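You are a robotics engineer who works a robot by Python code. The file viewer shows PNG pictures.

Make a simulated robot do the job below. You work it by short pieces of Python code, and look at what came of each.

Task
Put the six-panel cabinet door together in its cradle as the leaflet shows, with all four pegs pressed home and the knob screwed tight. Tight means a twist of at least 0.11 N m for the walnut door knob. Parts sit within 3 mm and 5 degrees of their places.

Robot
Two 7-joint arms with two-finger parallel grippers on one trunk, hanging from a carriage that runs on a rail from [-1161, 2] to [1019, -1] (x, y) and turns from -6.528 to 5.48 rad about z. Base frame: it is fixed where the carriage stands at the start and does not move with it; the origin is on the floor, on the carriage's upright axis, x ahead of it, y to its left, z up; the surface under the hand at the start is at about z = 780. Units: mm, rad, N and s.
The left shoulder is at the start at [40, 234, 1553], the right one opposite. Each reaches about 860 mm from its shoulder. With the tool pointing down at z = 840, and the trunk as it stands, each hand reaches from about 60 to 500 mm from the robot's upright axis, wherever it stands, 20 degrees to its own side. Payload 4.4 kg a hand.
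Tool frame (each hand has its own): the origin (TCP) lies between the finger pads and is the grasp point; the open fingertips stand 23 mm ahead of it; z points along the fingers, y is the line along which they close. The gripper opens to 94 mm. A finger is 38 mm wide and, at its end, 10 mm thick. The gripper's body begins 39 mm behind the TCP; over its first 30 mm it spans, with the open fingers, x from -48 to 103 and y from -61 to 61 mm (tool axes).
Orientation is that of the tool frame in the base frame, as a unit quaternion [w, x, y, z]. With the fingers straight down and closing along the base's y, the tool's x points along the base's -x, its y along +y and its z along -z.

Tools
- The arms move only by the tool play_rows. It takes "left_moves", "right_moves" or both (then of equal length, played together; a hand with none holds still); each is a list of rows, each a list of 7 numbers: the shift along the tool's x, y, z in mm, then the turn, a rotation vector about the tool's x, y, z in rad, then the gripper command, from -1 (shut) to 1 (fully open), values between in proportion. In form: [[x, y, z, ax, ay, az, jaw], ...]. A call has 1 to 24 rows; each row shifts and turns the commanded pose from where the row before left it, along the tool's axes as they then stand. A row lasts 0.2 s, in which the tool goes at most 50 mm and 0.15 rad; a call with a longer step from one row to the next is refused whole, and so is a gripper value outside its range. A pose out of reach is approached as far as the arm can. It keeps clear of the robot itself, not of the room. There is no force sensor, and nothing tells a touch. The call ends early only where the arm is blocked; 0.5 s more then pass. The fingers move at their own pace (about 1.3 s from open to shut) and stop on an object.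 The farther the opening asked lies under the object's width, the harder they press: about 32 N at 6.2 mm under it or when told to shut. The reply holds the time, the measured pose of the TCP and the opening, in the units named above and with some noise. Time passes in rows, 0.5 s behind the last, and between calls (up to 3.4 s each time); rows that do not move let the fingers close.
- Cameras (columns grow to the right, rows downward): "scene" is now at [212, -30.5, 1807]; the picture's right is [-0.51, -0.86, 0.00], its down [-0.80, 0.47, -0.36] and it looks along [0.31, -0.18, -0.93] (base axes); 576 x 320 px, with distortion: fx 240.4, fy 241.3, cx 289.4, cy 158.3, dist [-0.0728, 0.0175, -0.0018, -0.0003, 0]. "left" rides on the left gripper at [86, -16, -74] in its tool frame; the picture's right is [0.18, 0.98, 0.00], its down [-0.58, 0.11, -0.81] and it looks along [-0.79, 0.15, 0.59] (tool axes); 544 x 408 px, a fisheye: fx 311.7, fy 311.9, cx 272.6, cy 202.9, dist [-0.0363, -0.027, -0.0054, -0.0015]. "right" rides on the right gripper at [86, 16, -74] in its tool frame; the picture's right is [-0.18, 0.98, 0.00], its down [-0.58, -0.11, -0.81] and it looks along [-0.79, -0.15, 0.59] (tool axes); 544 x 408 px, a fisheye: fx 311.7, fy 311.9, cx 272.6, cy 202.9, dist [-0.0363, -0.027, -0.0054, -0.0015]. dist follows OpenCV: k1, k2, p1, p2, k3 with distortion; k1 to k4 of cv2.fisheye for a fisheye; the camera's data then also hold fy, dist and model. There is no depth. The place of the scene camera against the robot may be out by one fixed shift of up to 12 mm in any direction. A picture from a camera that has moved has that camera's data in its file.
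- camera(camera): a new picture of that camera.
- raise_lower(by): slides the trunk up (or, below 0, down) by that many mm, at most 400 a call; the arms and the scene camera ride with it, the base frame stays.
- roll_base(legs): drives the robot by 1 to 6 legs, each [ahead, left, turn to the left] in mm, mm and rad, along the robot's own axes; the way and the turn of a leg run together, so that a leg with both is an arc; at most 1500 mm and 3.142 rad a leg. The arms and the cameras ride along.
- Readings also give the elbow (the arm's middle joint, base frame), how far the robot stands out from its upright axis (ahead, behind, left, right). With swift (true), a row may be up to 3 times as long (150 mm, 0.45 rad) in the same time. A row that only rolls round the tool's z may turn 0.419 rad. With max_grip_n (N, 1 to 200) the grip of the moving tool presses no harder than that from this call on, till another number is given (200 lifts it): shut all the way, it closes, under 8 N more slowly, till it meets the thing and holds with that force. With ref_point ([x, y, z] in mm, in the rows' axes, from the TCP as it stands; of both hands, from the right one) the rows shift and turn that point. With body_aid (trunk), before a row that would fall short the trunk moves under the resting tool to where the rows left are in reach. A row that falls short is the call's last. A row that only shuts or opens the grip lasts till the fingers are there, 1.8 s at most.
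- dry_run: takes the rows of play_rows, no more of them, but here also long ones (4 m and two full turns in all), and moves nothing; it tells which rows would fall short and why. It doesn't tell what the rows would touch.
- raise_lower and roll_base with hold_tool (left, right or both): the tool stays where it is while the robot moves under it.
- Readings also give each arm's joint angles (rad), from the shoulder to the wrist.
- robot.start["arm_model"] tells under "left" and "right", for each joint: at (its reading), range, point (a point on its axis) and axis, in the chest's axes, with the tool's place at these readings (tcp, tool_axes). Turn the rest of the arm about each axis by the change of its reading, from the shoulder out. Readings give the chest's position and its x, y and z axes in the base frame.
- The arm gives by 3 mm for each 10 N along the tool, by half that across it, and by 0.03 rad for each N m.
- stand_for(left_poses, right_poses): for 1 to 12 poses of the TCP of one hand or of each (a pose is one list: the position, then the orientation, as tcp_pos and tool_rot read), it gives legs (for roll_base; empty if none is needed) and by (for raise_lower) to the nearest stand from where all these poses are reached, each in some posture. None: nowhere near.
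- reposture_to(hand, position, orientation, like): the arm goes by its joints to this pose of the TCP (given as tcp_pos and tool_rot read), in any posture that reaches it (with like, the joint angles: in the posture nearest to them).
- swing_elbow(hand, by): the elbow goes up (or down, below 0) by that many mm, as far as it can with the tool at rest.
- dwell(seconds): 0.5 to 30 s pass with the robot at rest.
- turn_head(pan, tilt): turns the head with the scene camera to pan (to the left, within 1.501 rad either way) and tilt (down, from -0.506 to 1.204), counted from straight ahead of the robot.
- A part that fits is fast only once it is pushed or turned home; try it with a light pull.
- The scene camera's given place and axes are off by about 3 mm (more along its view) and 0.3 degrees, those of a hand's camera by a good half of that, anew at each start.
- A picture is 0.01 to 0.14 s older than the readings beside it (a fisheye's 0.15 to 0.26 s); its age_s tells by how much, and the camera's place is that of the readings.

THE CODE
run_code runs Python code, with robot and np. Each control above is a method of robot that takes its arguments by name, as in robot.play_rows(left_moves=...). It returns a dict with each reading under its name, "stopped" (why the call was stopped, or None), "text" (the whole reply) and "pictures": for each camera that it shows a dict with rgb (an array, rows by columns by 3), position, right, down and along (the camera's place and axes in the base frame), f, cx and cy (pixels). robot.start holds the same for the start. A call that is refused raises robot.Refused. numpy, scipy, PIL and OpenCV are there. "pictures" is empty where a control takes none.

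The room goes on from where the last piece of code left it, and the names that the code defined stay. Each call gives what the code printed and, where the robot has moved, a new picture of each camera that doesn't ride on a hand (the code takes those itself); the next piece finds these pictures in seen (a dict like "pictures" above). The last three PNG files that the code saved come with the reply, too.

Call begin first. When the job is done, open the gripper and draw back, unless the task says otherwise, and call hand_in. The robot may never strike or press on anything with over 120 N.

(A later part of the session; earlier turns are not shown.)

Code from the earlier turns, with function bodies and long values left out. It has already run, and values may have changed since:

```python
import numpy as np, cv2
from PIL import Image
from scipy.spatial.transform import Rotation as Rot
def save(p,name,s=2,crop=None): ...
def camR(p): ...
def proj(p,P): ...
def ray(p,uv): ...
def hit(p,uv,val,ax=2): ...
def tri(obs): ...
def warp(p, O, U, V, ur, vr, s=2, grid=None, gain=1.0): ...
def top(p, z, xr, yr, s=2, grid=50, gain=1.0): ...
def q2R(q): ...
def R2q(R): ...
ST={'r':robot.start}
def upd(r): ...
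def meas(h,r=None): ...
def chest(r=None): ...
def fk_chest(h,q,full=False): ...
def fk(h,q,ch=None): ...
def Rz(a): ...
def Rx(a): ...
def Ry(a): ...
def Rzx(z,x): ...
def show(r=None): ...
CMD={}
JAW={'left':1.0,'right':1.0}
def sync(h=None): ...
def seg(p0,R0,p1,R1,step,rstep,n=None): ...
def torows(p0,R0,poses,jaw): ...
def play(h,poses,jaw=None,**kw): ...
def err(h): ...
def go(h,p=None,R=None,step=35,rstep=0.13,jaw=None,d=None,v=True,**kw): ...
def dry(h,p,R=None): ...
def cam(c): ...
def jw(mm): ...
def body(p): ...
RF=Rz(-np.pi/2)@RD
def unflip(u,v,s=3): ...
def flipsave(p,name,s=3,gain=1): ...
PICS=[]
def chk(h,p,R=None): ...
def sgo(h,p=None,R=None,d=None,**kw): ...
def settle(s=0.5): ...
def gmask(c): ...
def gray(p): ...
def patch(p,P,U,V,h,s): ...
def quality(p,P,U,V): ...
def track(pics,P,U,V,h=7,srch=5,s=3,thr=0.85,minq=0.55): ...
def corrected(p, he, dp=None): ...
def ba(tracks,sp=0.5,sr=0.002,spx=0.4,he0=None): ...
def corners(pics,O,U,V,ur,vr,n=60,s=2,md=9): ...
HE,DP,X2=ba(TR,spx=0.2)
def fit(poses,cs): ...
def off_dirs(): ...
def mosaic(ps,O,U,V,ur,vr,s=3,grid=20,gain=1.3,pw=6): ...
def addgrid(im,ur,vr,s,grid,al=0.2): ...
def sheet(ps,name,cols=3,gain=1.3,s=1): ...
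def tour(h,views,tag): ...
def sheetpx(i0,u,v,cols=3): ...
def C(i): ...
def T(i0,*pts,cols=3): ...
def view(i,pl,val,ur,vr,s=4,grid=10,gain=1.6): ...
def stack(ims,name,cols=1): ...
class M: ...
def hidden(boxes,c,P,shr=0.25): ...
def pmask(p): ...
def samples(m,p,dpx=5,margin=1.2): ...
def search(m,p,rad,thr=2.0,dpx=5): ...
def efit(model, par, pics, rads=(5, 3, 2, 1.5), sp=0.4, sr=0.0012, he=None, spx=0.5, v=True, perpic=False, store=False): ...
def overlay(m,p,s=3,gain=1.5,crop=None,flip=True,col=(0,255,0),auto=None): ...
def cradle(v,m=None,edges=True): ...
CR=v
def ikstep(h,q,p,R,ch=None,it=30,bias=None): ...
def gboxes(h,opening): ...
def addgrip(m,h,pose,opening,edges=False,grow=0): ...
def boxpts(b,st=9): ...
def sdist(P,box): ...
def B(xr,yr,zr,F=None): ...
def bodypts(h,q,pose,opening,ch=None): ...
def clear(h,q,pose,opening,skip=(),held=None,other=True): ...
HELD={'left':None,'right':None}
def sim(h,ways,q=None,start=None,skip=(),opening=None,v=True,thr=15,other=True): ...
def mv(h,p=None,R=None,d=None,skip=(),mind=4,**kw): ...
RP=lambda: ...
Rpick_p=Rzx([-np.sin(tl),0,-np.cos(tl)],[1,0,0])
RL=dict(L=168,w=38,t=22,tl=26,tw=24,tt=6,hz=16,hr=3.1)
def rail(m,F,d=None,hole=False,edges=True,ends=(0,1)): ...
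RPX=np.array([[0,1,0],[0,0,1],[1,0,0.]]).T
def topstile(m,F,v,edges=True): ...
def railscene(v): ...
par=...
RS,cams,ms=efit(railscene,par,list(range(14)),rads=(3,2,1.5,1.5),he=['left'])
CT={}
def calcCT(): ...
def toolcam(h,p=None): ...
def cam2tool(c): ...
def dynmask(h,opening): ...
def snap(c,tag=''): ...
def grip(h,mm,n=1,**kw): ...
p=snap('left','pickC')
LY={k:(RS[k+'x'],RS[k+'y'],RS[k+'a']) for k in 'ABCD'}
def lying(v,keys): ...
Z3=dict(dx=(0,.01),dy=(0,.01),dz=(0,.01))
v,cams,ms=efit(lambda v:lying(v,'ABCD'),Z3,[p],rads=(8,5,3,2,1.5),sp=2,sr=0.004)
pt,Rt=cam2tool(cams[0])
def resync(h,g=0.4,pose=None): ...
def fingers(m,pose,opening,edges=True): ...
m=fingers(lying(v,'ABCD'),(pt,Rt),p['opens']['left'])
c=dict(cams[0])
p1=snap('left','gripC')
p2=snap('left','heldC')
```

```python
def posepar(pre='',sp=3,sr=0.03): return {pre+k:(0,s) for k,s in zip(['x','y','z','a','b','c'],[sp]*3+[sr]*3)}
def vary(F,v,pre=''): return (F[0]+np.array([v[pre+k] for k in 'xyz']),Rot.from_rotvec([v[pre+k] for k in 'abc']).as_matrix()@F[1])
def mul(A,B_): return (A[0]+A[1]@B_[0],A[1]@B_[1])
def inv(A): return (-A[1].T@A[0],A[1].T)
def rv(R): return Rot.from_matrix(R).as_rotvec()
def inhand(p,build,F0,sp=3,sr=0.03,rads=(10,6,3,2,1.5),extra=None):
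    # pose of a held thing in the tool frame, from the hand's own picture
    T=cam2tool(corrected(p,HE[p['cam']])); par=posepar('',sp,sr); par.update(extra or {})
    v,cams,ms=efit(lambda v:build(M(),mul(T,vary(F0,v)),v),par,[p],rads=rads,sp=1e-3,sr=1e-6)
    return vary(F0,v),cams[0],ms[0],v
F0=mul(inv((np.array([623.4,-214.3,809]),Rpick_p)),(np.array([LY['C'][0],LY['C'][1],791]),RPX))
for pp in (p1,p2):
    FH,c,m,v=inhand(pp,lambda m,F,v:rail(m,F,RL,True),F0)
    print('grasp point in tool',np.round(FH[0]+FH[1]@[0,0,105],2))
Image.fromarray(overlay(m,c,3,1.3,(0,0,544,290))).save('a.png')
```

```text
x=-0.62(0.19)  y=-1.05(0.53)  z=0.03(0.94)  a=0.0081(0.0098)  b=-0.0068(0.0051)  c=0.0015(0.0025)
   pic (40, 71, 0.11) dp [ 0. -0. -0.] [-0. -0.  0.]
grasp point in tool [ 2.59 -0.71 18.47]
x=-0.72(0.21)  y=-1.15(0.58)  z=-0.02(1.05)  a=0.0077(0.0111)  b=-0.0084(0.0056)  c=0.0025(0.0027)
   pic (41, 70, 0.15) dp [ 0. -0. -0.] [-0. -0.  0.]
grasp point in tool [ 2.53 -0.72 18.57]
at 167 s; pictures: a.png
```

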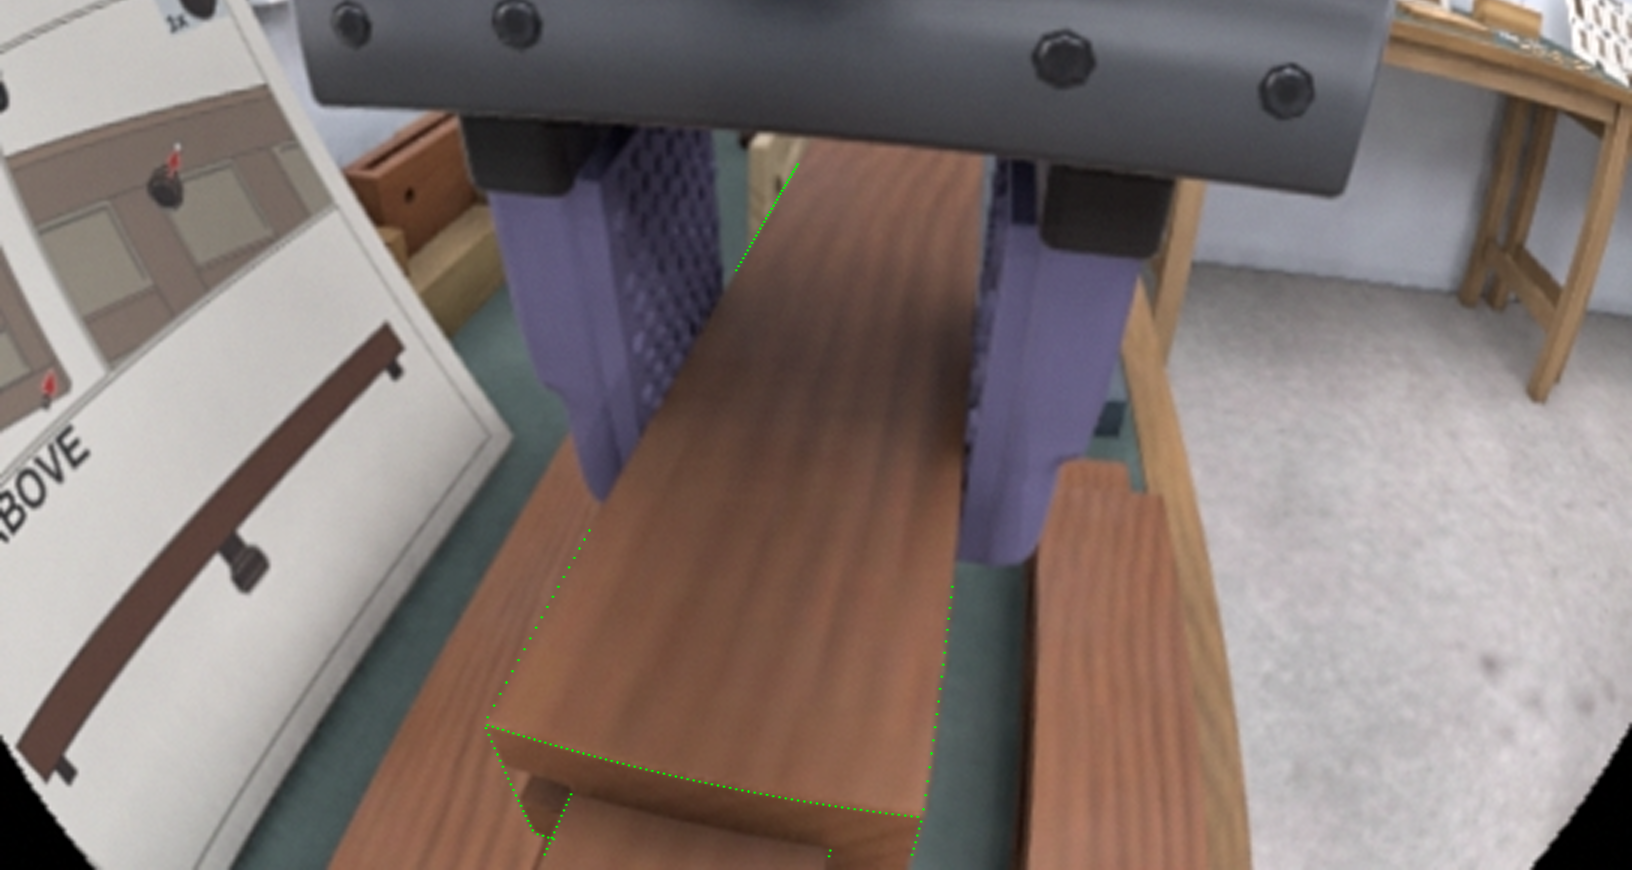

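```python
CT['left']=(CT['left'][0]+np.array([0,0.7,0]),CT['left'][1]); FH=(FH[0]+np.array([0,0.7,0]),FH[1])
def lookpose(h,X,az,el,dist,a=36,side=0):
    a=np.radians(a); sy=(0.13 if h=='left' else -0.14)+side; dt=np.array([-np.sin(a),sy,np.cos(a)]); dt/=np.linalg.norm(dt)
    R1=Rx(np.radians(el)-(np.pi/2-a))@RF; d=R1@dt; R=Rz(np.radians(az)-np.arctan2(d[0],-d[1]))@R1
    return np.array(X,float)-dist*(R@dt)-R@CT[h][0],R
def look(h,X,az,el,dist,a=36,side=0,tag='obs',via=None,**kw):
    p,R=lookpose(h,X,az,el,dist,a,side)
    if via is not None: mv(h,via,R,v=False,**kw)
    mv(h,p,R,v=False,**kw); resync(h,0.3); settle(); return snap(h,tag)
CF=(np.array([CR['x'],CR['y'],CR['z']]),Rz(CR['yaw']))
def door(x,y=0,z=0,R=None): return mul(CF,(np.array([x,y,z],float),np.eye(3) if R is None else R))
RX=[184.6,61.55,-61.55,-184.6]
HELD['left']=FH[0]+boxpts(((-19,19),(-11,11),(-26,194)))@FH[1].T
tp=mul(door(RX[0],0,36),inv(FH)); print(tp[0])
mv('left',[600,-214,990]); resync('left',0.3)
mv('left',[450,-300,1040],tp[1]); resync('left',0.3)
mv('left',tp[0]+[0,0,25],tp[1]); resync('left',0.3)
mv('left',tp[0],tp[1],skip=('stile',),step=10); show()
J=door(RX[0],0,20)[0]
for az,el,dist in [(85,25,230),(35,22,250)]:
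    print(az); sim('right',[lookpose('right',J,az,el,dist)],thr=30)
```

```text
[ 442.58776743 -399.39455827  992.00937724]
left cmd [ 600. -214.  990.] err [1.1 1.3 1.5] [-0.    -0.003 -0.004] open 37.8
left cmd [ 450. -300. 1040.] err [0.9 0.5 0.3] [-0.005  0.001 -0.003] open 37.8
left cmd [ 442.6 -399.4 1017. ] err [1.  1.1 0.9] [-0.003  0.003  0.001] open 37.8
left cmd [ 442.6 -399.4  992. ] err [ 0.5  0.2 -0.7] [-0.003  0.002 -0.   ] open 37.8
left [443.1, -399.2, 991.3] [-0.461, -0.538, 0.54, -0.454] open 37.8 q [0.681, 0.637, -1.946, 1.738, -0.909, -1.491, -0.99] elb [702.9, -232.8, 1221.1]
right [60.9, -248.9, 1000.1] [0.002, 0.706, 0.708, 0.004] open 94.3 q [-0.271, 0.461, -0.436, 2.203, 0.291, -1.738, 0.62] elb [-122.4, 22.8, 1135.7]
base [268.3, -1.7, -1.562] chest [266.7, -1.1, 1473.1] out [426.0, 103.0, 513.0, 466.0] t 174.0 stopped None
85
  -> [ 349. -411.  941.] q [ 0.43  0.11 -1.01  1.33  0.77 -1.12 -0.81] e 0.0 {}
35
  -> [ 375. -324.  944.] q [ 0.08  0.05 -1.01  1.61 -0.06 -1.07  0.29] e 0.0 {'other': -3.0}
at 174 s; pictures: scene
```

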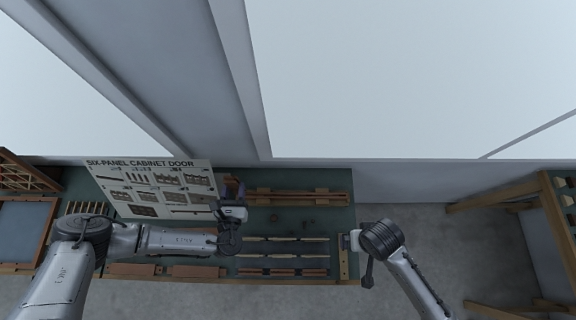

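```python
sim('right',[lookpose('right',J,52,22,245)],thr=30)
o1=look('right',J,52,22,245,mind=12)
o2=look('right',J,88,25,215,mind=12)
o3=snap('left','own')
PLACED=[]
def world(m=None,edges=True):
    m=cradle(CR,m,edges)
    for f in PLACED: f(m,edges)
    return m
def fitheld(h,pics,build,F0,own=None,FH=None,rads=(8,5,3,2,1.5),sp=2.5,sr=0.012,v=True):
    hp=pics[0]['tools'][h]; op=pics[0]['opens'][h]
    def model(v_,p):
        m=world(); build(m,vary(F0,v_))
        if p['cam']!=h: addgrip(m,h,p['tools'][h],p['opens'][h],grow=2)
        return m
    v_,cams,ms=efit(model,posepar('',sp,sr),pics,rads=rads,sp=1.2,sr=0.003,perpic=True,v=v)
    return vary(F0,v_),cams,ms
def rel(F,Ft): return np.round(CF[1].T@(F[0]-Ft[0]),2),np.round(rv(F[1]@Ft[1].T),4)
F,cams,ms=fitheld('left',[o1,o2,o3],lambda m,F:rail(m,F,RL,True),mul(CMD['left'],FH))
print('shoulder vs home',rel(F,door(RX[0])),'tip',np.round(F[0]+F[1]@[0,0,-26]-door(RX[0])[0],2))
stack([overlay(m,c,4,1.5,auto=(J,105,100)) for m,c in zip(ms[:2],cams)],'a.png',2)
Image.fromarray(overlay(ms[2],cams[2],2.5,1.3,(0,0,544,290))).save('b.png')
```

```text
-> [ 354. -350.  942.] q [ 0.18  0.13 -1.    1.59  0.26 -1.02 -0.07] e 0.0 {'other': 14.9}
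x=-0.49(0.26)  y=-2.32(0.15)  z=0.99(0.20)  a=-0.0104(0.0023)  b=0.0017(0.0021)  c=-0.0153(0.0053)
   pic (42, 290, 0.27) dp [-0.26  0.91  0.59] [ 0.2 -1.2  1.7]
   pic (43, 143, 0.2) dp [-0.47  0.04 -0.1 ] [ 2.  -1.5  1. ]
   pic (44, 187, 0.34) dp [ 1.13 -0.04  1.39] [-0.3 -2.9  1.1]
shoulder vs home (array([-0.48, -2.32, 36.99]), array([-0.0104,  0.0017, -0.0153])) tip [-0.53 -2.59 10.99]
at 179 s; pictures: scene, a.png, b.png
```

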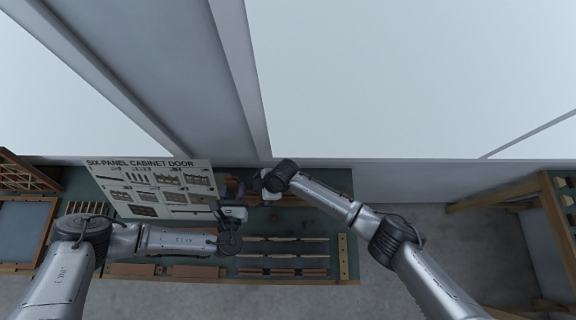

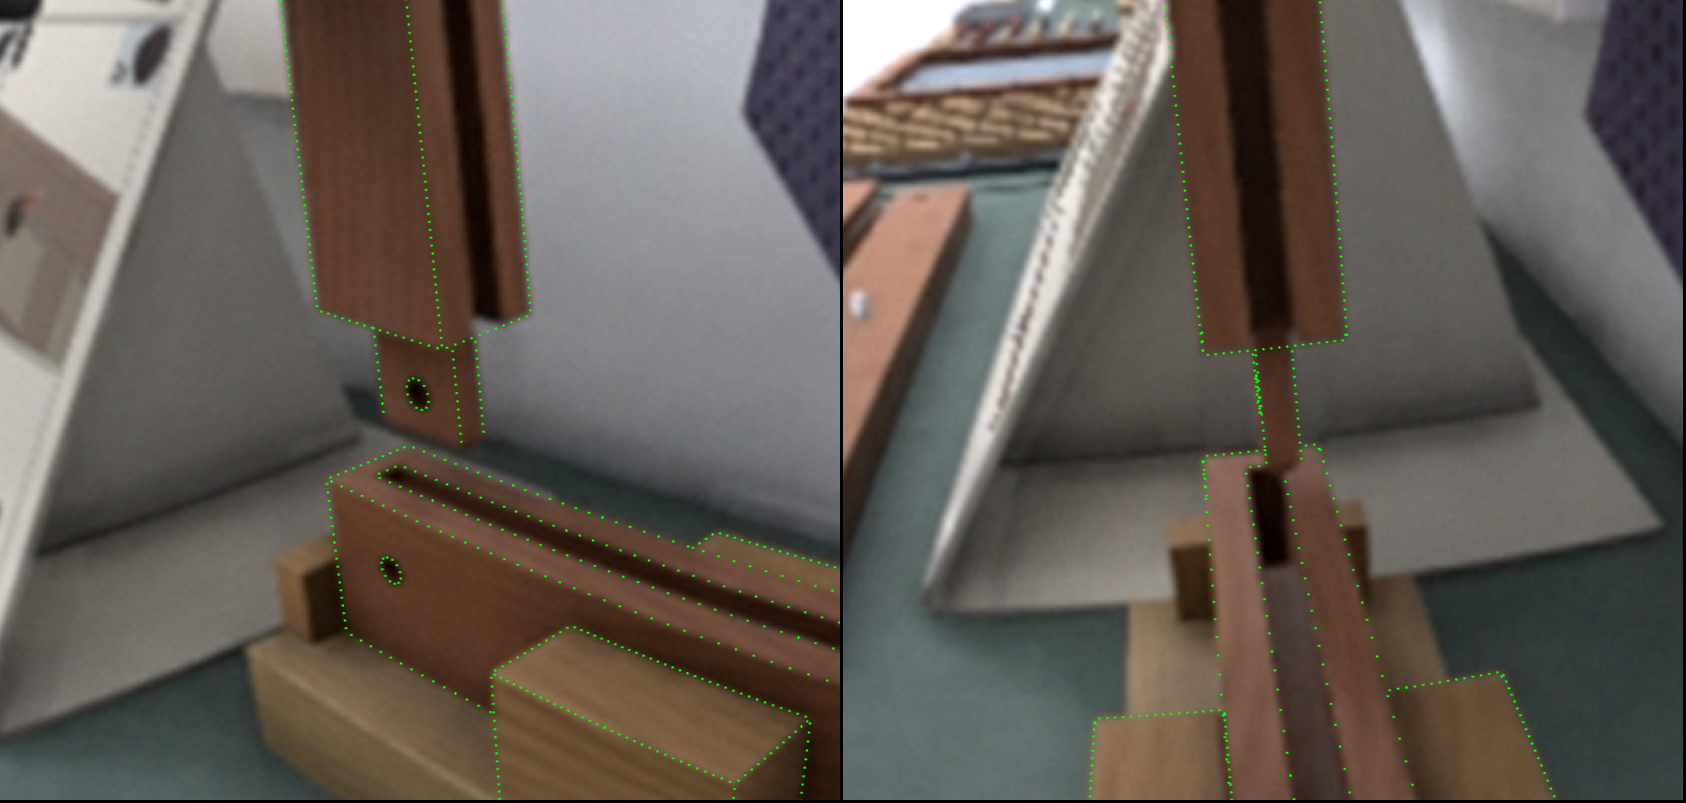

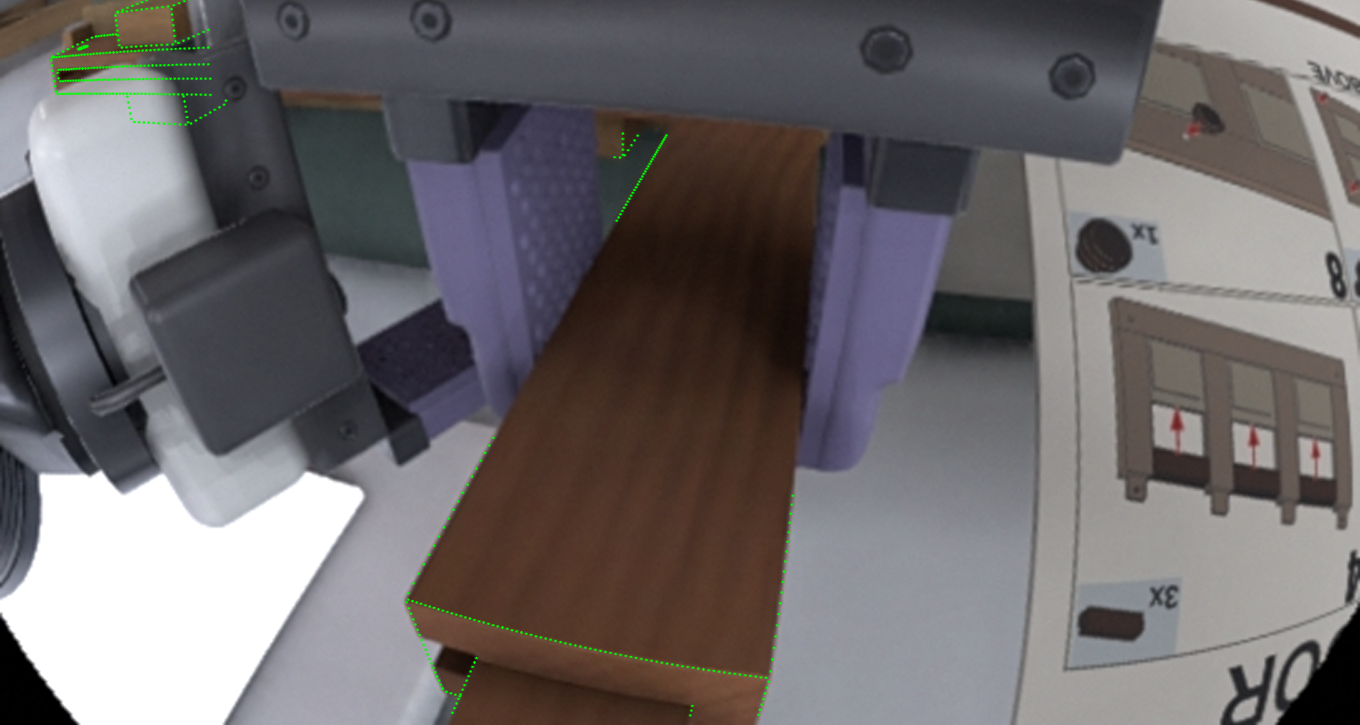

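```python
def railg(m,F,hole,gs,edges=True):
    rail(m,F,RL,hole,edges)
    if edges:
        for s in gs:
            for sy in(-1,1): m.line([s*19,sy*3.37,0],[s*19,sy*3.37,RL['L']],F)
    return m
def fitheld(h,pics,build,F0,rads=(6,4,3,2,1.5),sp=2.5,sr=0.01,v=True):
    def model(v_,p):
        m=world(); build(m,vary(F0,v_))
        for k in CMD:
            if p['cam']!=k: addgrip(m,k,p['tools'][k],p['opens'][k],grow=3)
        return m
    v_,cams,ms=efit(model,posepar('',sp,sr),pics,rads=rads,sp=1.2,sr=0.003,perpic=True,v=v)
    return vary(F0,v_),cams,ms
def correct(h,F,Ft,step=4,gain_r=1.0,**kw):
    Rn=Rot.from_rotvec(gain_r*rv(Ft[1]@F[1].T)).as_matrix()@F[1]; Fn=(Ft[0],Rn)
    tp=mul(mul(Fn,inv(F)),CMD[h]); go(h,tp[0],tp[1],step=step,**kw); return Fn
bC=lambda m,F:railg(m,F,True,(-1,))
F,cams,ms=fitheld('left',[o1,o2],bC,F); print(rel(F,door(RX[0])))
Fn=correct('left',F,door(RX[0],0,33)); go('left',d=[0,0,-3.5],step=2); Fn=(Fn[0]+[0,0,-3.5],Fn[1]); settle()
o2=snap('right'); o1=look('right',J,52,22,245,mind=12)
F,cams,ms=fitheld('left',[o1,o2],bC,Fn); print(rel(F,door(RX[0])),'tip',np.round(F[0]+F[1]@[0,0,-26]-door(RX[0])[0],2))
stack([overlay(m,c,5,1.5,auto=(J,85,80)) for m,c in zip(ms[:2],cams)],'a.png',2)
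```

```text
x=-0.05(0.32)  y=-0.04(0.17)  z=0.12(0.23)  a=0.0001(0.0031)  b=-0.0027(0.0051)  c=-0.0077(0.0050)
   pic (42, 329, 0.26) dp [-0.21  1.01  0.65] [ 0.2 -1.2  1.2]
   pic (43, 183, 0.2) dp [-0.49  0.08 -0.06] [ 2.  -1.4  0.8]
(array([-0.53, -2.36, 37.1 ]), array([-0.0103, -0.0009, -0.023 ]))
left cmd [ 442.7 -398.1  988.1] err [ 0.2  0.6 -0.3] [ 0.002  0.001 -0.001] open 37.8
left cmd [ 442.7 -398.1  984.6] err [ 0.6  0.7 -1. ] [ 0.003  0.002 -0.002] open 37.8
Traceback (most recent call last):
  File "code30", line 22, in <module>
    o2=snap('right'); o1=look('right',J,52,22,245,mind=12)
                         ~~~~^^^^^^^^^^^^^^^^^^^^^^^^^^^^^
  File "code28", line 10, in look
    mv(h,p,R,v=False,**kw); resync(h,0.3); settle(); return snap(h,tag)
    ~~^^^^^^^^^^^^^^^^^^^^
RuntimeError: too near: {'other': 10.8}
at 181 s; pictures: scene
```

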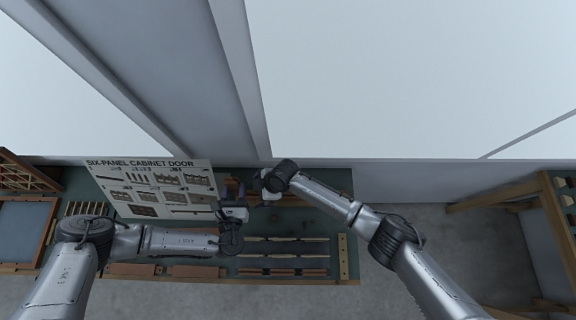

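```python
o1=look('right',J,52,22,262,mind=12)
F,cams,ms=fitheld('left',[o1,o2],bC,Fn); print(rel(F,door(RX[0])),'tip',np.round(F[0]+F[1]@[0,0,-26]-door(RX[0])[0],2))
print('by kinematics',rel(mul(meas('left'),FH),door(RX[0])))
stack([overlay(m,c,5,1.5,auto=(J,85,80)) for m,c in zip(ms[:2],cams)],'a.png',2)
```

```text
x=0.32(0.32)  y=0.53(0.16)  z=0.26(0.25)  a=0.0036(0.0031)  b=-0.0022(0.0054)  c=-0.0057(0.0054)
   pic (46, 332, 0.25) dp [-0.32  0.94  0.88] [ 0.3 -2.5 -0.1]
   pic (45, 195, 0.21) dp [-0.49  0.11  0.04] [ 1.6 -0.8  0.8]
(array([ 0.32,  0.53, 29.76]), array([ 0.0036, -0.0022, -0.0057])) tip [0.38 0.62 3.76]
by kinematics (array([ 1.18,  3.65, 27.23]), array([0.0147, 0.0021, 0.0218]))
at 183 s; pictures: scene, a.png
```

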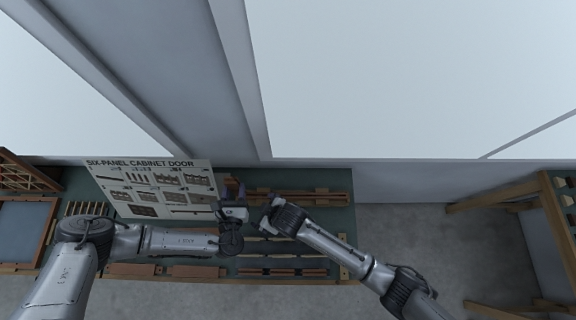

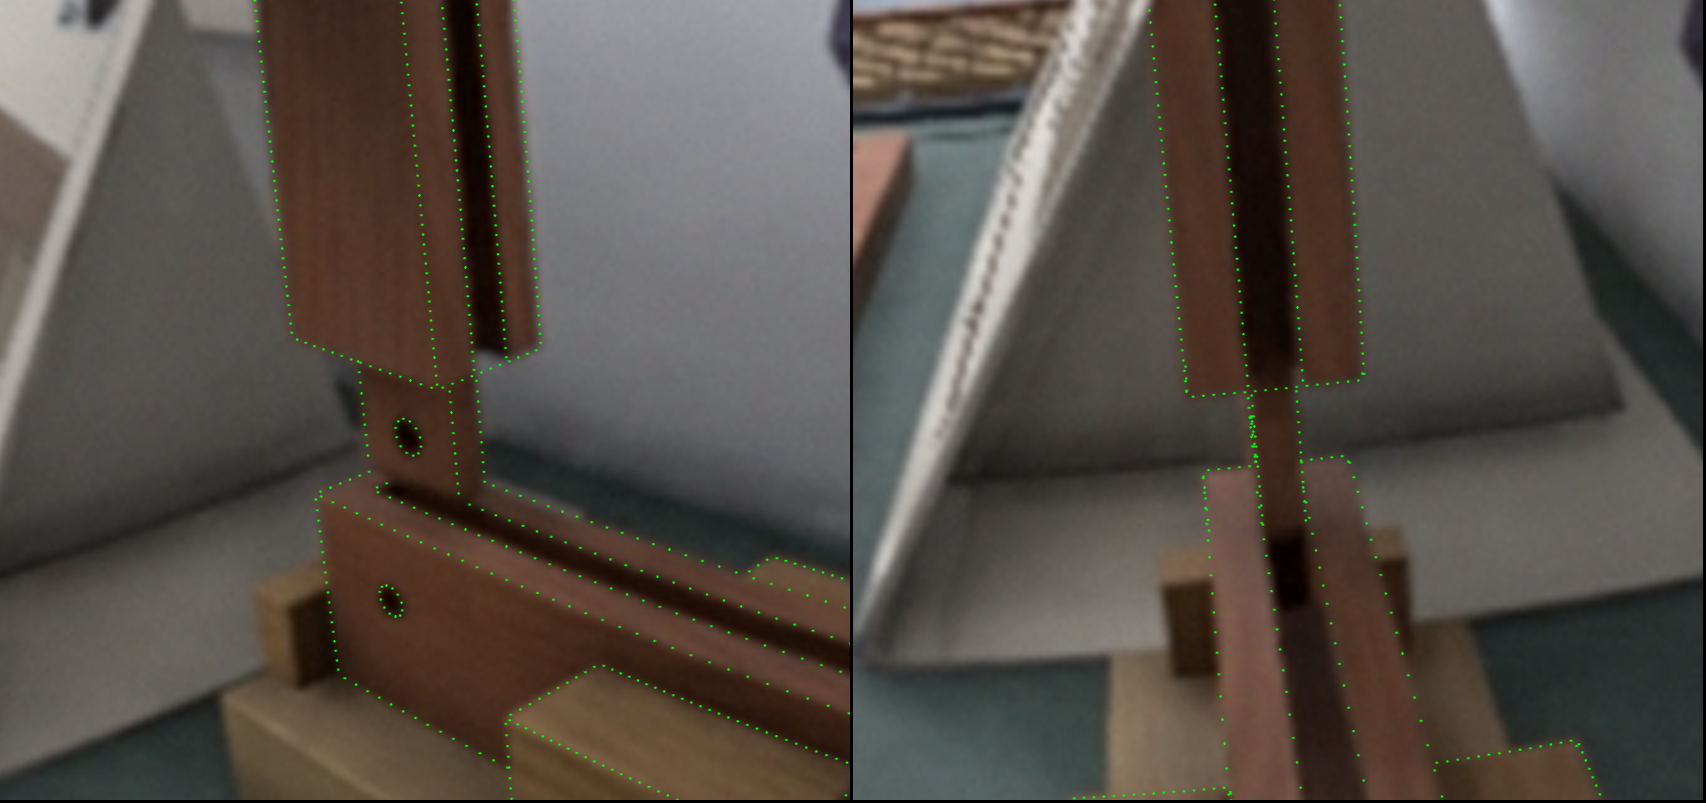

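```python
o2=look('right',J,88,25,225,mind=12)
Fn=correct('left',F,door(RX[0],0,29),gain_r=0.5)
def push(h,d,n,step=1.5,lim=1.6,v=True):
    d=np.array(d,float); u=d/np.linalg.norm(d); e0=meas(h)[0]-CMD[h][0]; out=[]
    for k in range(n):
        go(h,d=d,step=step,v=False); e=meas(h)[0]-CMD[h][0]-e0; out.append(np.round(e,1).tolist())
        if -e@u>lim: print('lag at step',k+1,'of',n); break
    if v: print('lag',out,'rot',err(h)[1])
    return k+1,-e@u
k,lag=push('left',[0,0,-2.5],5)
o2=snap('right'); Fn=(Fn[0]+[0,0,-2.5*k],Fn[1])
F,cams,ms=fitheld('left',[o2],bC,Fn,sp=1); print(rel(F,door(RX[0])))
stack([overlay(m,c,5,1.5,auto=(J,85,80)) for m,c in zip(ms[:2],cams)],'a.png',1)
```

```text
left cmd [ 442.5 -398.4  983.8] err [-0.8  1.8 -0.7] [ 0.004  0.    -0.004] open 37.8
lag at step 3 of 5
lag [[0.8, -1.0, 1.0], [0.6, -1.6, 0.0], [0.5, -1.9, 2.0]] rot [ 0.    -0.001  0.004]
x=-0.26(0.81)  y=-0.34(0.18)  z=-1.31(0.52)  a=-0.0001(0.0034)  b=-0.0013(0.0096)  c=-0.0025(0.0079)
   pic (48, 209, 0.22) dp [-1.26  0.4  -0.35] [0.8 0.3 0.7]
(array([-0.26, -0.34, 20.19]), array([ 0.0017, -0.0024, -0.0053]))
at 187 s; pictures: scene, a.png
```

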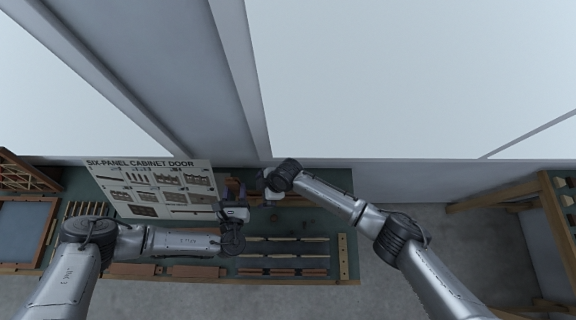

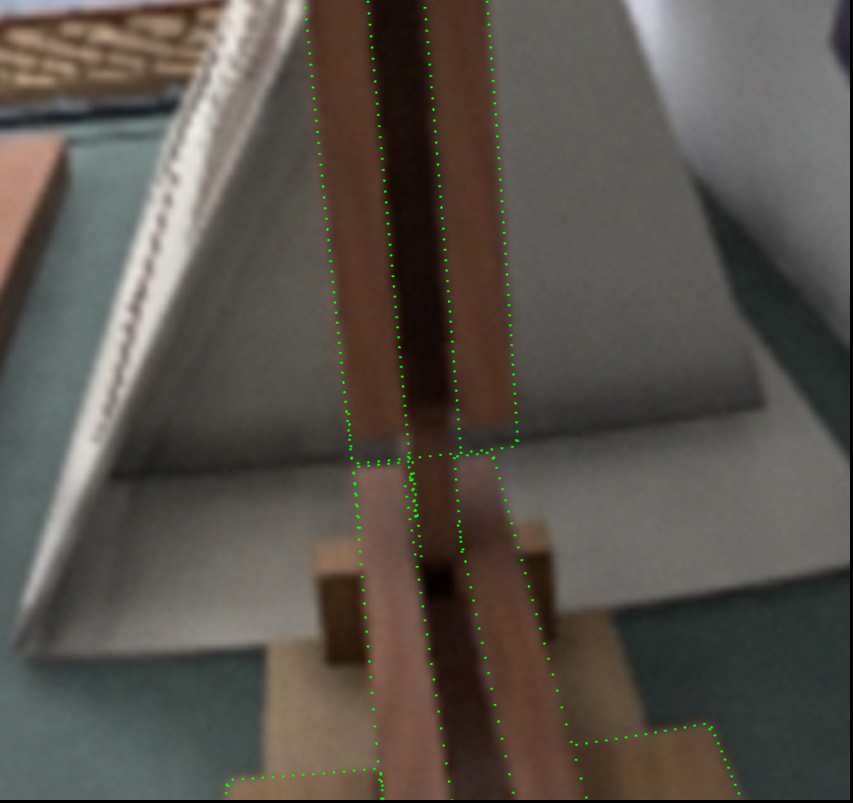

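```python
o1=look('right',J,58,22,265,mind=10)
F,cams,ms=fitheld('left',[o1,o2],bC,door(RX[0],0,24),sp=1,rads=(3,2,1.5,1.5)); print(rel(F,door(RX[0])),'tip',np.round(F[0]+F[1]@[0,0,-26]-door(RX[0])[0],2))
stack([overlay(m,c,7,1.8,auto=(J,60,50)) for m,c in zip(ms[:2],cams)]+[overlay(M() if 0 else m,c,7,1.8,auto=(J,60,50),col=None) if 0 else np.ascontiguousarray(np.array(Image.fromarray(cv2.resize(np.clip(c['rgb']*1.8,0,255).astype(np.uint8),None,fx=7,fy=7,interpolation=cv2.INTER_CUBIC)).crop([int(t*7) for t in np.concatenate([proj(c,J)-[60,50],proj(c,J)+[60,50]])]))[::-1,::-1]) for m,c in zip(ms[:2],cams)],'a.png',2)
settle(); print(err('left'))
```

```text
x=-0.57(0.36)  y=-0.36(0.16)  z=-0.28(0.27)  a=0.0009(0.0030)  b=-0.0026(0.0058)  c=0.0012(0.0052)
   pic (49, 323, 0.24) dp [-1.3   0.9  -0.12] [ 1.8 -2.  -2.3]
   pic (48, 210, 0.22) dp [-1.31  0.29 -0.41] [1.7 0.3 0.6]
(array([-0.57, -0.36, 23.72]), array([ 0.0009, -0.0026,  0.0012])) tip [-0.5  -0.33 -2.28]
(array([-0.3, -0.2,  1.3]), array([ 0.   , -0.001,  0.008]))
at 189 s; pictures: scene, a.png
```

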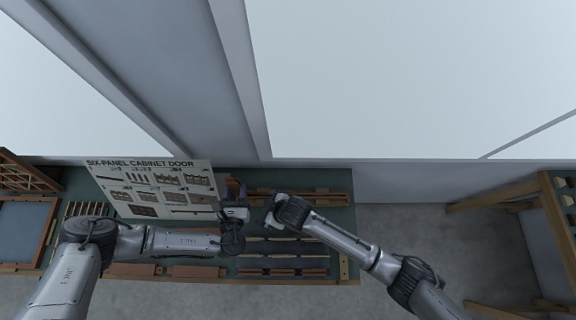

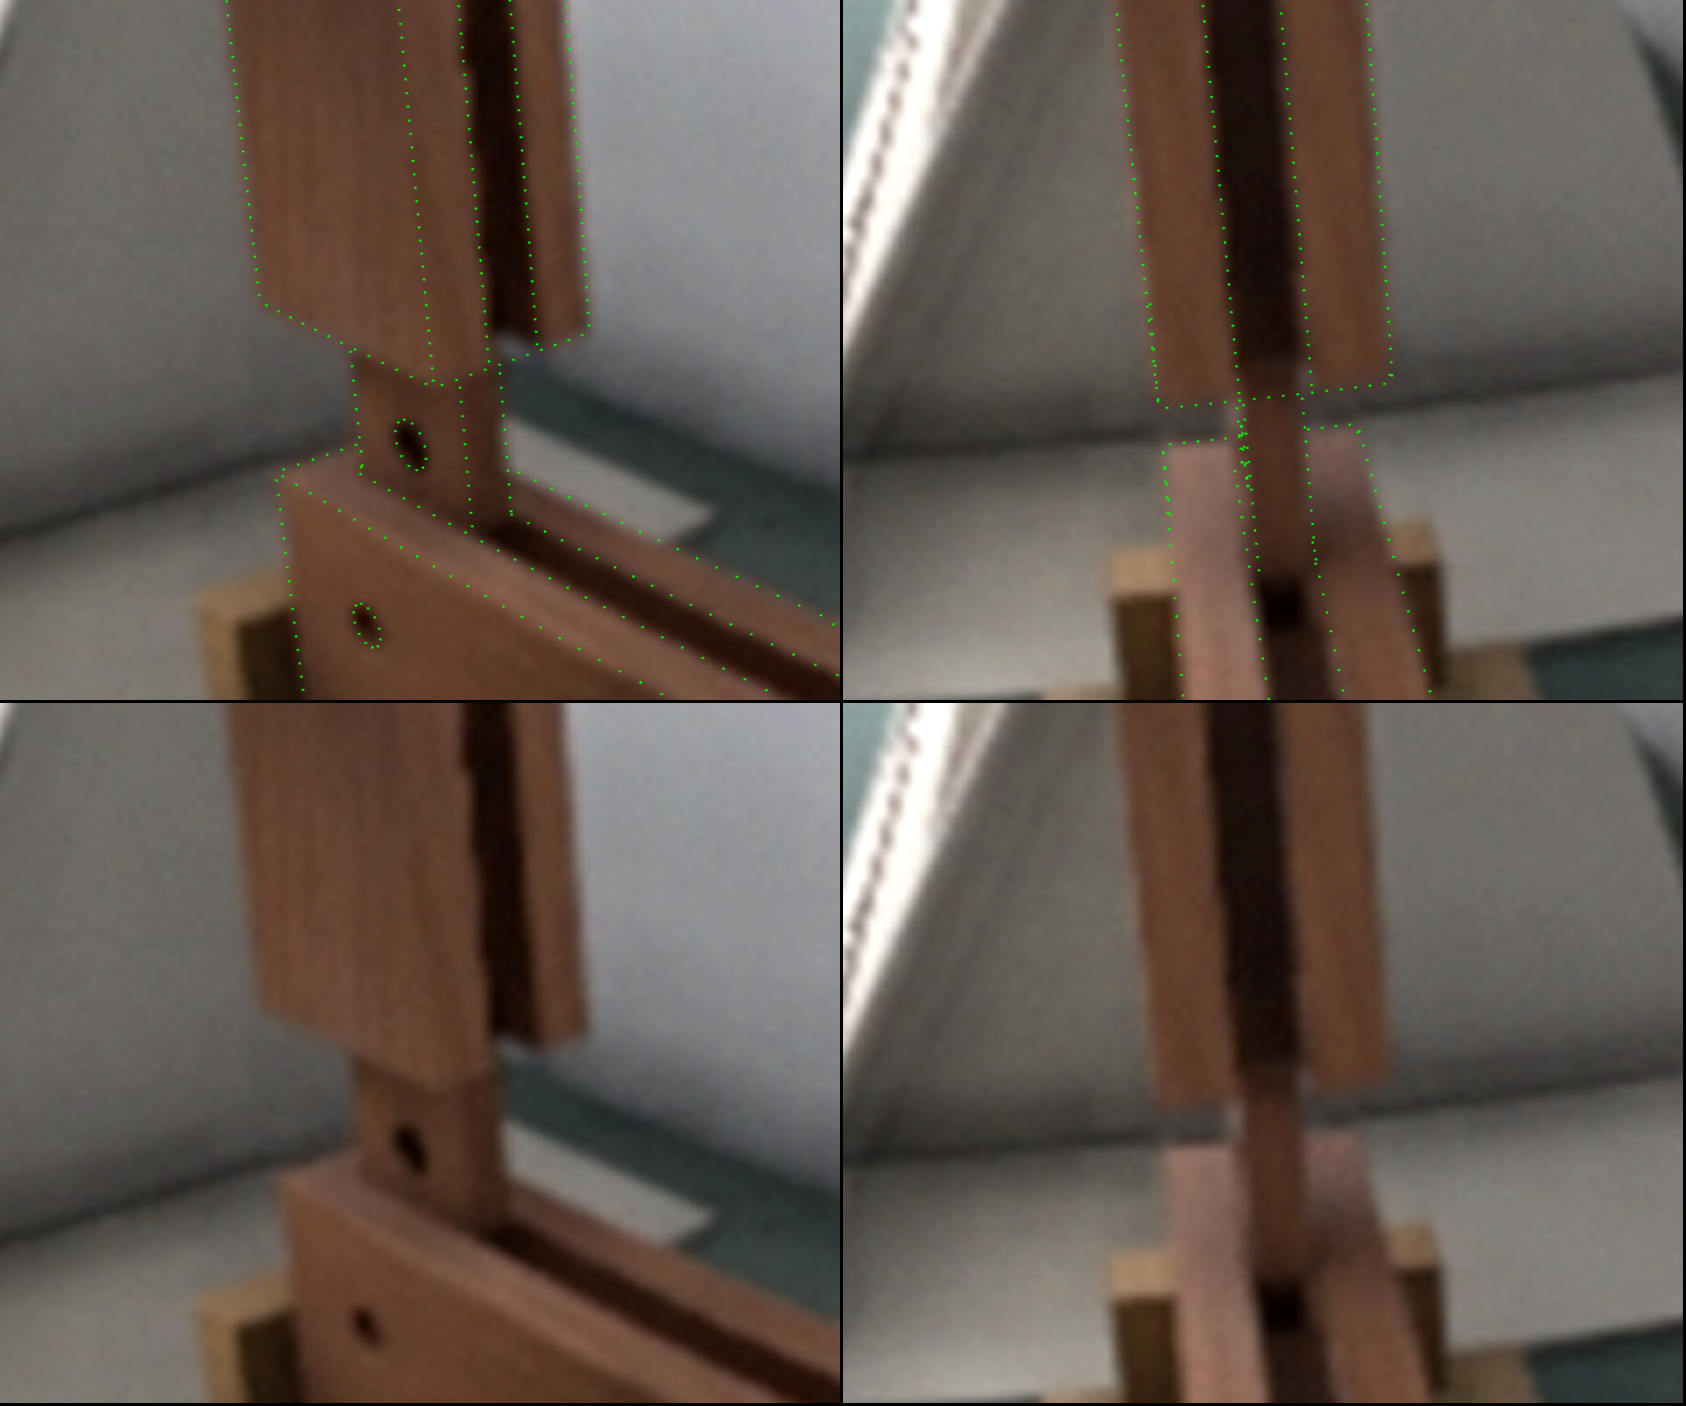

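```python
look('right',J,70,22,255,mind=10)
def trackpush(h,o,build,F,d,n,lim=3.0,step=1.5):
    d=np.array(d,float); u=d/np.linalg.norm(d); p0=meas(h)[0]; c0=CMD[h][0]; F0=F
    for k in range(n):
        pm=meas(h)[0]; go(h,d=d,step=step,v=False); dm=meas(h)[0]-pm; p=snap(o)
        F,cams,ms=fitheld(h,[p],build,(F[0]+u*(dm@u),F[1]),rads=(3,2,1.5),sp=0.7,sr=0.004,v=False)
        lag=(CMD[h][0]-c0-(F[0]-F0[0]))@u
        print(k,'cmd',round((CMD[h][0]-c0)@u,1),'read',np.round(meas(h)[0]-p0,1),'seen',np.round(F[0]-CF[0],1),np.round(rv(F[1]@CF[1].T),3),'lag',round(lag,1),'rot',err(h)[1])
        if lag>lim: break
    return F,cams,ms
F,cams,ms=trackpush('left','right',bC,F,[0,0,-1.5],5)
stack([overlay(m,c,7,1.8,auto=(J,60,50)) for m,c in zip(ms,cams)],'a.png',1)
```

```text
0 cmd 1.5 read [-1.1  0.7 -2.4] seen [183.7  -0.4  21. ] [ 0.002 -0.003  0.005] lag -1.2 rot [0.001 0.    0.003]
1 cmd 3.0 read [ 0.9  0.6 -5.1] seen [183.7  -0.4  18.8] [ 0.003 -0.003  0.008] lag -1.9 rot [ 0.001 -0.002  0.005]
2 cmd 4.5 read [ 1.  -0.4 -5. ] seen [183.4  -0.2  18.4] [ 0.003 -0.003  0.009] lag -0.8 rot [ 0.003 -0.002  0.003]
3 cmd 6.0 read [ 1.3 -0.5 -5.5] seen [ 1.833e+02 -1.000e-01  1.750e+01] [ 0.003 -0.003  0.01 ] lag -0.2 rot [ 0.004 -0.001  0.006]
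4 cmd 7.5 read [ 0.1 -0.4 -6.2] seen [ 1.834e+02 -1.000e-01  1.710e+01] [ 0.004 -0.002  0.011] lag 0.9 rot [0.003 0.    0.005]
at 193 s; pictures: scene, a.png
```

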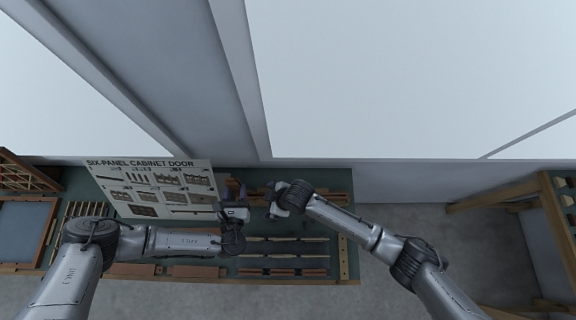

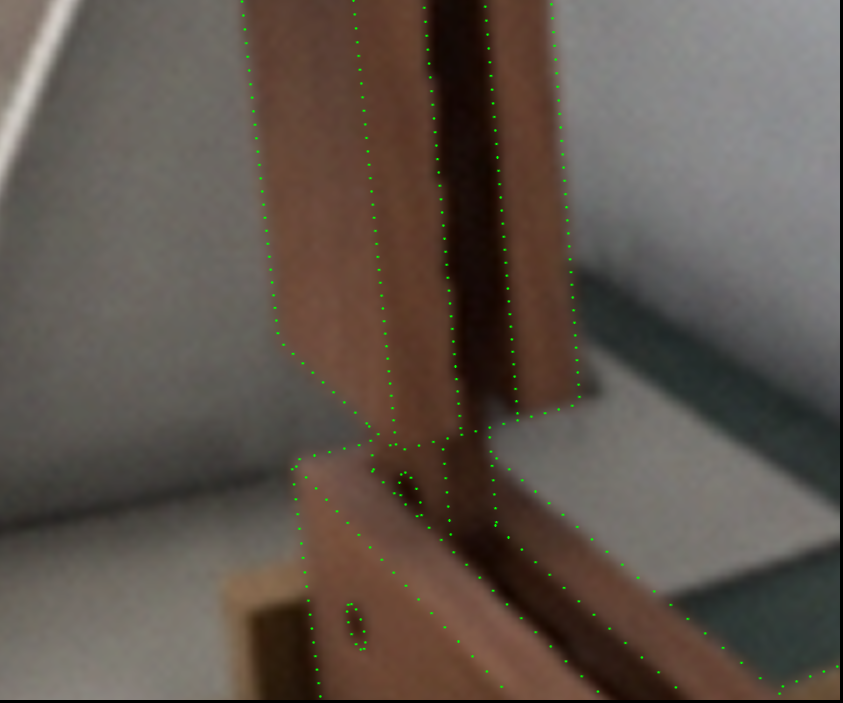

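```python
np.set_printoptions(suppress=True)
go('left',d=[0.8,0,0])
F,cams,ms=trackpush('left','right',bC,F,[0,0,-1.5],7,lim=2.0)
stack([overlay(m,c,7,1.8,auto=(J,60,50)) for m,c in zip(ms,cams)],'a.png',1)
```

```text
left cmd [ 443.3 -398.4  968.8] err [-0.8 -0.6  2.6] [-0.001  0.     0.005] open 37.8
0 cmd 1.5 read [ 0.1 -0.2 -0.1] seen [183.5  -0.2  17. ] [ 0.003 -0.001  0.012] lag 1.5 rot [0.    0.001 0.006]
1 cmd 3.0 read [ 0.3 -0.2 -0.2] seen [183.6  -0.2  17. ] [ 0.003 -0.001  0.012] lag 3.0 rot [-0.001  0.002  0.007]
at 194 s; pictures: scene, a.png
```

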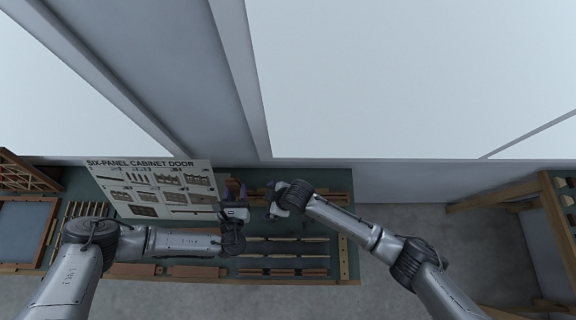

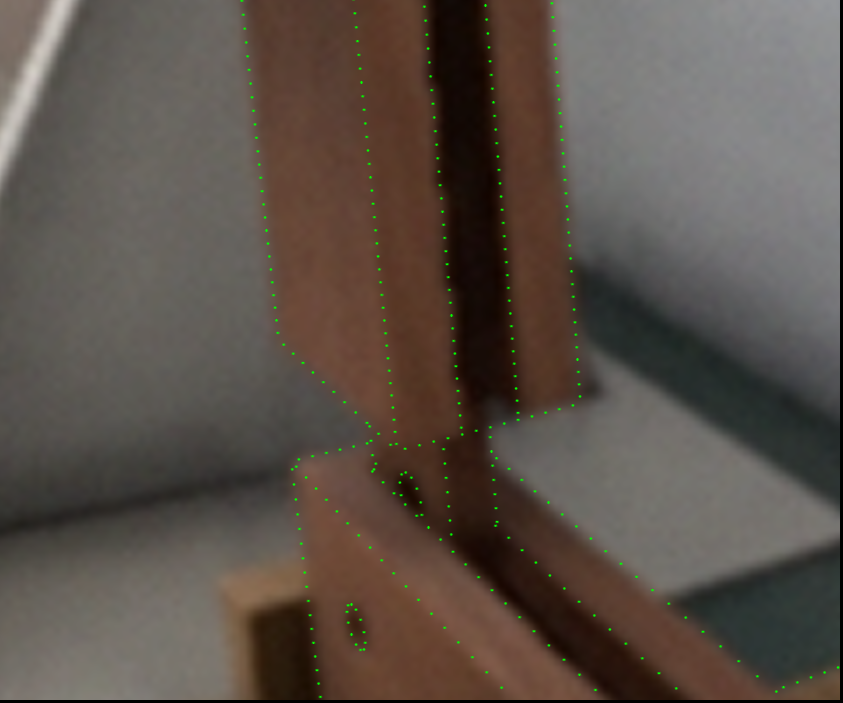

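```python
go('left',d=[0,0,7.5],step=2); settle()
o2=snap('right'); o1=look('right',J,48,20,290,mind=10)
F,cams,ms=fitheld('left',[o1,o2],bC,(F[0]+[0.5,0,1.5],F[1]),sp=1,rads=(3,2,1.5,1.5)); print(rel(F,door(RX[0])),'tip',np.round(F[0]+F[1]@[0,0,-26]-door(RX[0])[0],2))
stack([overlay(m,c,7,1.8,auto=(J,60,50)) for m,c in zip(ms[:2],cams)],'a.png',2)
```

```text
left cmd [ 443.3 -398.4  973.3] err [-0.6  0.  -0.5] [0.001 0.    0.003] open 37.8
x=0.41(0.43)  y=-0.13(0.26)  z=-0.56(0.30)  a=0.0054(0.0042)  b=0.0068(0.0061)  c=0.0035(0.0049)
   pic (59, 344, 0.24) dp [-1.32  0.14 -0.87] [ 0.6 -0.8 -2.3]
   pic (58, 262, 0.19) dp [-0.47 -0.7   0.28] [ 0.4 -1.1 -0.9]
(array([-0.08, -0.17, 17.97]), array([0.0088, 0.0058, 0.0158])) tip [-0.24  0.06 -8.02]
at 197 s; pictures: scene, a.png
```

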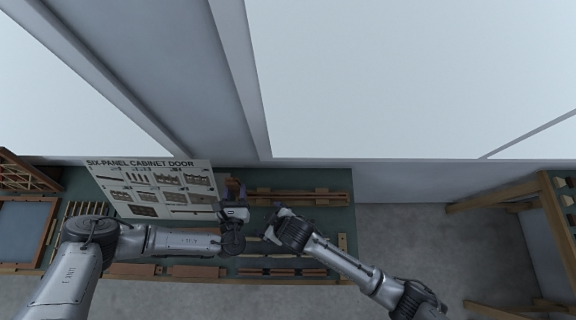

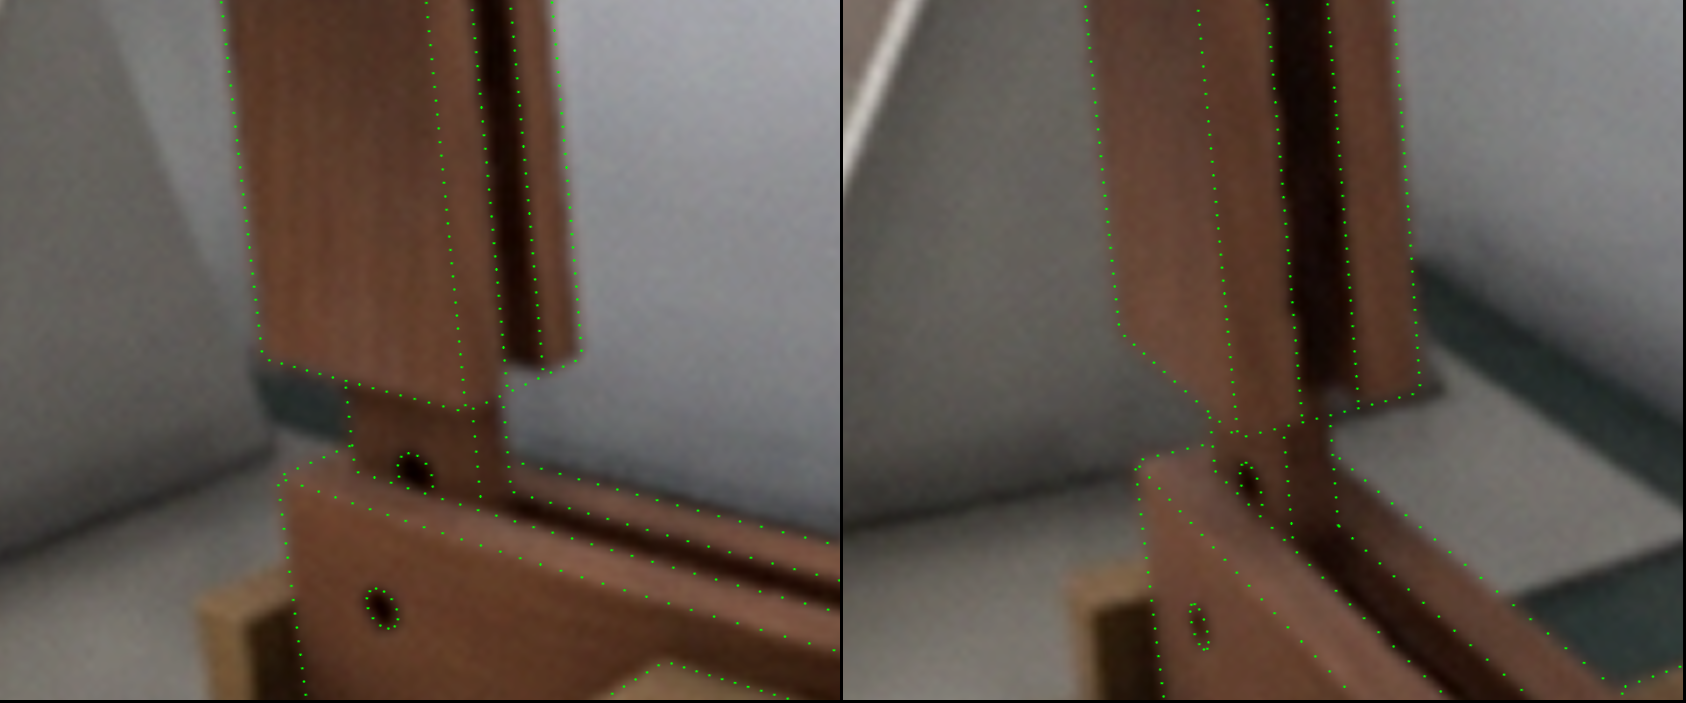

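```python
look('right',J,66,22,275,mind=10)
print(sim('left',[(CMD['left'][0]+[0,0,-22],CMD['left'][1])],thr=25)[2])
go('left',d=[0.7,0,0])
F,cams,ms=trackpush('left','right',bC,F,[0,0,-2],10,lim=3.5)
stack([overlay(m,c,7,1.8,auto=(J,60,50)) for m,c in zip(ms,cams)],'a.png',1)
```

```text
-> [ 443. -398.  951.] q [ 0.63  0.57 -1.95  1.59 -0.91 -1.48 -0.91] e 0.0003 {'held-cradle': 7.4, 'held-stile': -9.4}
0.00027833668876837693
left cmd [ 444.  -398.4  973.3] err [-1.  -1.1  0.2] [0.002 0.001 0.004] open 37.8
0 cmd 2.0 read [ 0.5  2.  -3.3] seen [185.3  -0.4  16.1] [0.006 0.007 0.016] lag 0.1 rot [0.    0.001 0.004]
1 cmd 4.0 read [ 0.8  1.3 -4. ] seen [185.3  -0.4  15.1] [0.007 0.007 0.016] lag 1.1 rot [0.003 0.    0.005]
2 cmd 6.0 read [ 0.9  1.3 -5.3] seen [185.2  -0.4  13.4] [0.008 0.006 0.015] lag 1.4 rot [0.003 0.001 0.001]
3 cmd 8.0 read [-0.4  1.3 -8.1] seen [185.4  -0.6  10.9] [0.009 0.007 0.015] lag 0.9 rot [0.003 0.    0.005]
4 cmd 10.0 read [  1.1   0.3 -11.2] seen [185.7  -0.8   8.3] [0.008 0.007 0.015] lag 0.3 rot [0.003 0.    0.005]
5 cmd 12.0 read [  0.4   1.6 -11. ] seen [185.3  -0.5   7.4] [0.009 0.007 0.015] lag 1.5 rot [0.003 0.    0.005]
6 cmd 14.0 read [ -0.7   0.5 -14.1] seen [185.4  -0.6   4.5] [0.009 0.007 0.016] lag 0.5 rot [0.003 0.    0.005]
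7 cmd 16.0 read [ -0.1   0.8 -17. ] seen [185.7  -0.8   2.2] [0.009 0.008 0.016] lag 0.2 rot [ 0.002 -0.001  0.004]
8 cmd 18.0 read [  1.2   1.3 -17.8] seen [185.8  -0.8   1.3] [0.009 0.008 0.016] lag 1.4 rot [ 0.002 -0.001  0.004]
9 cmd 20.0 read [  1.    1.3 -17.9] seen [185.8  -0.8   1.1] [0.009 0.008 0.016] lag 3.2 rot [ 0.002 -0.003  0.006]
at 206 s; pictures: scene, a.png
```

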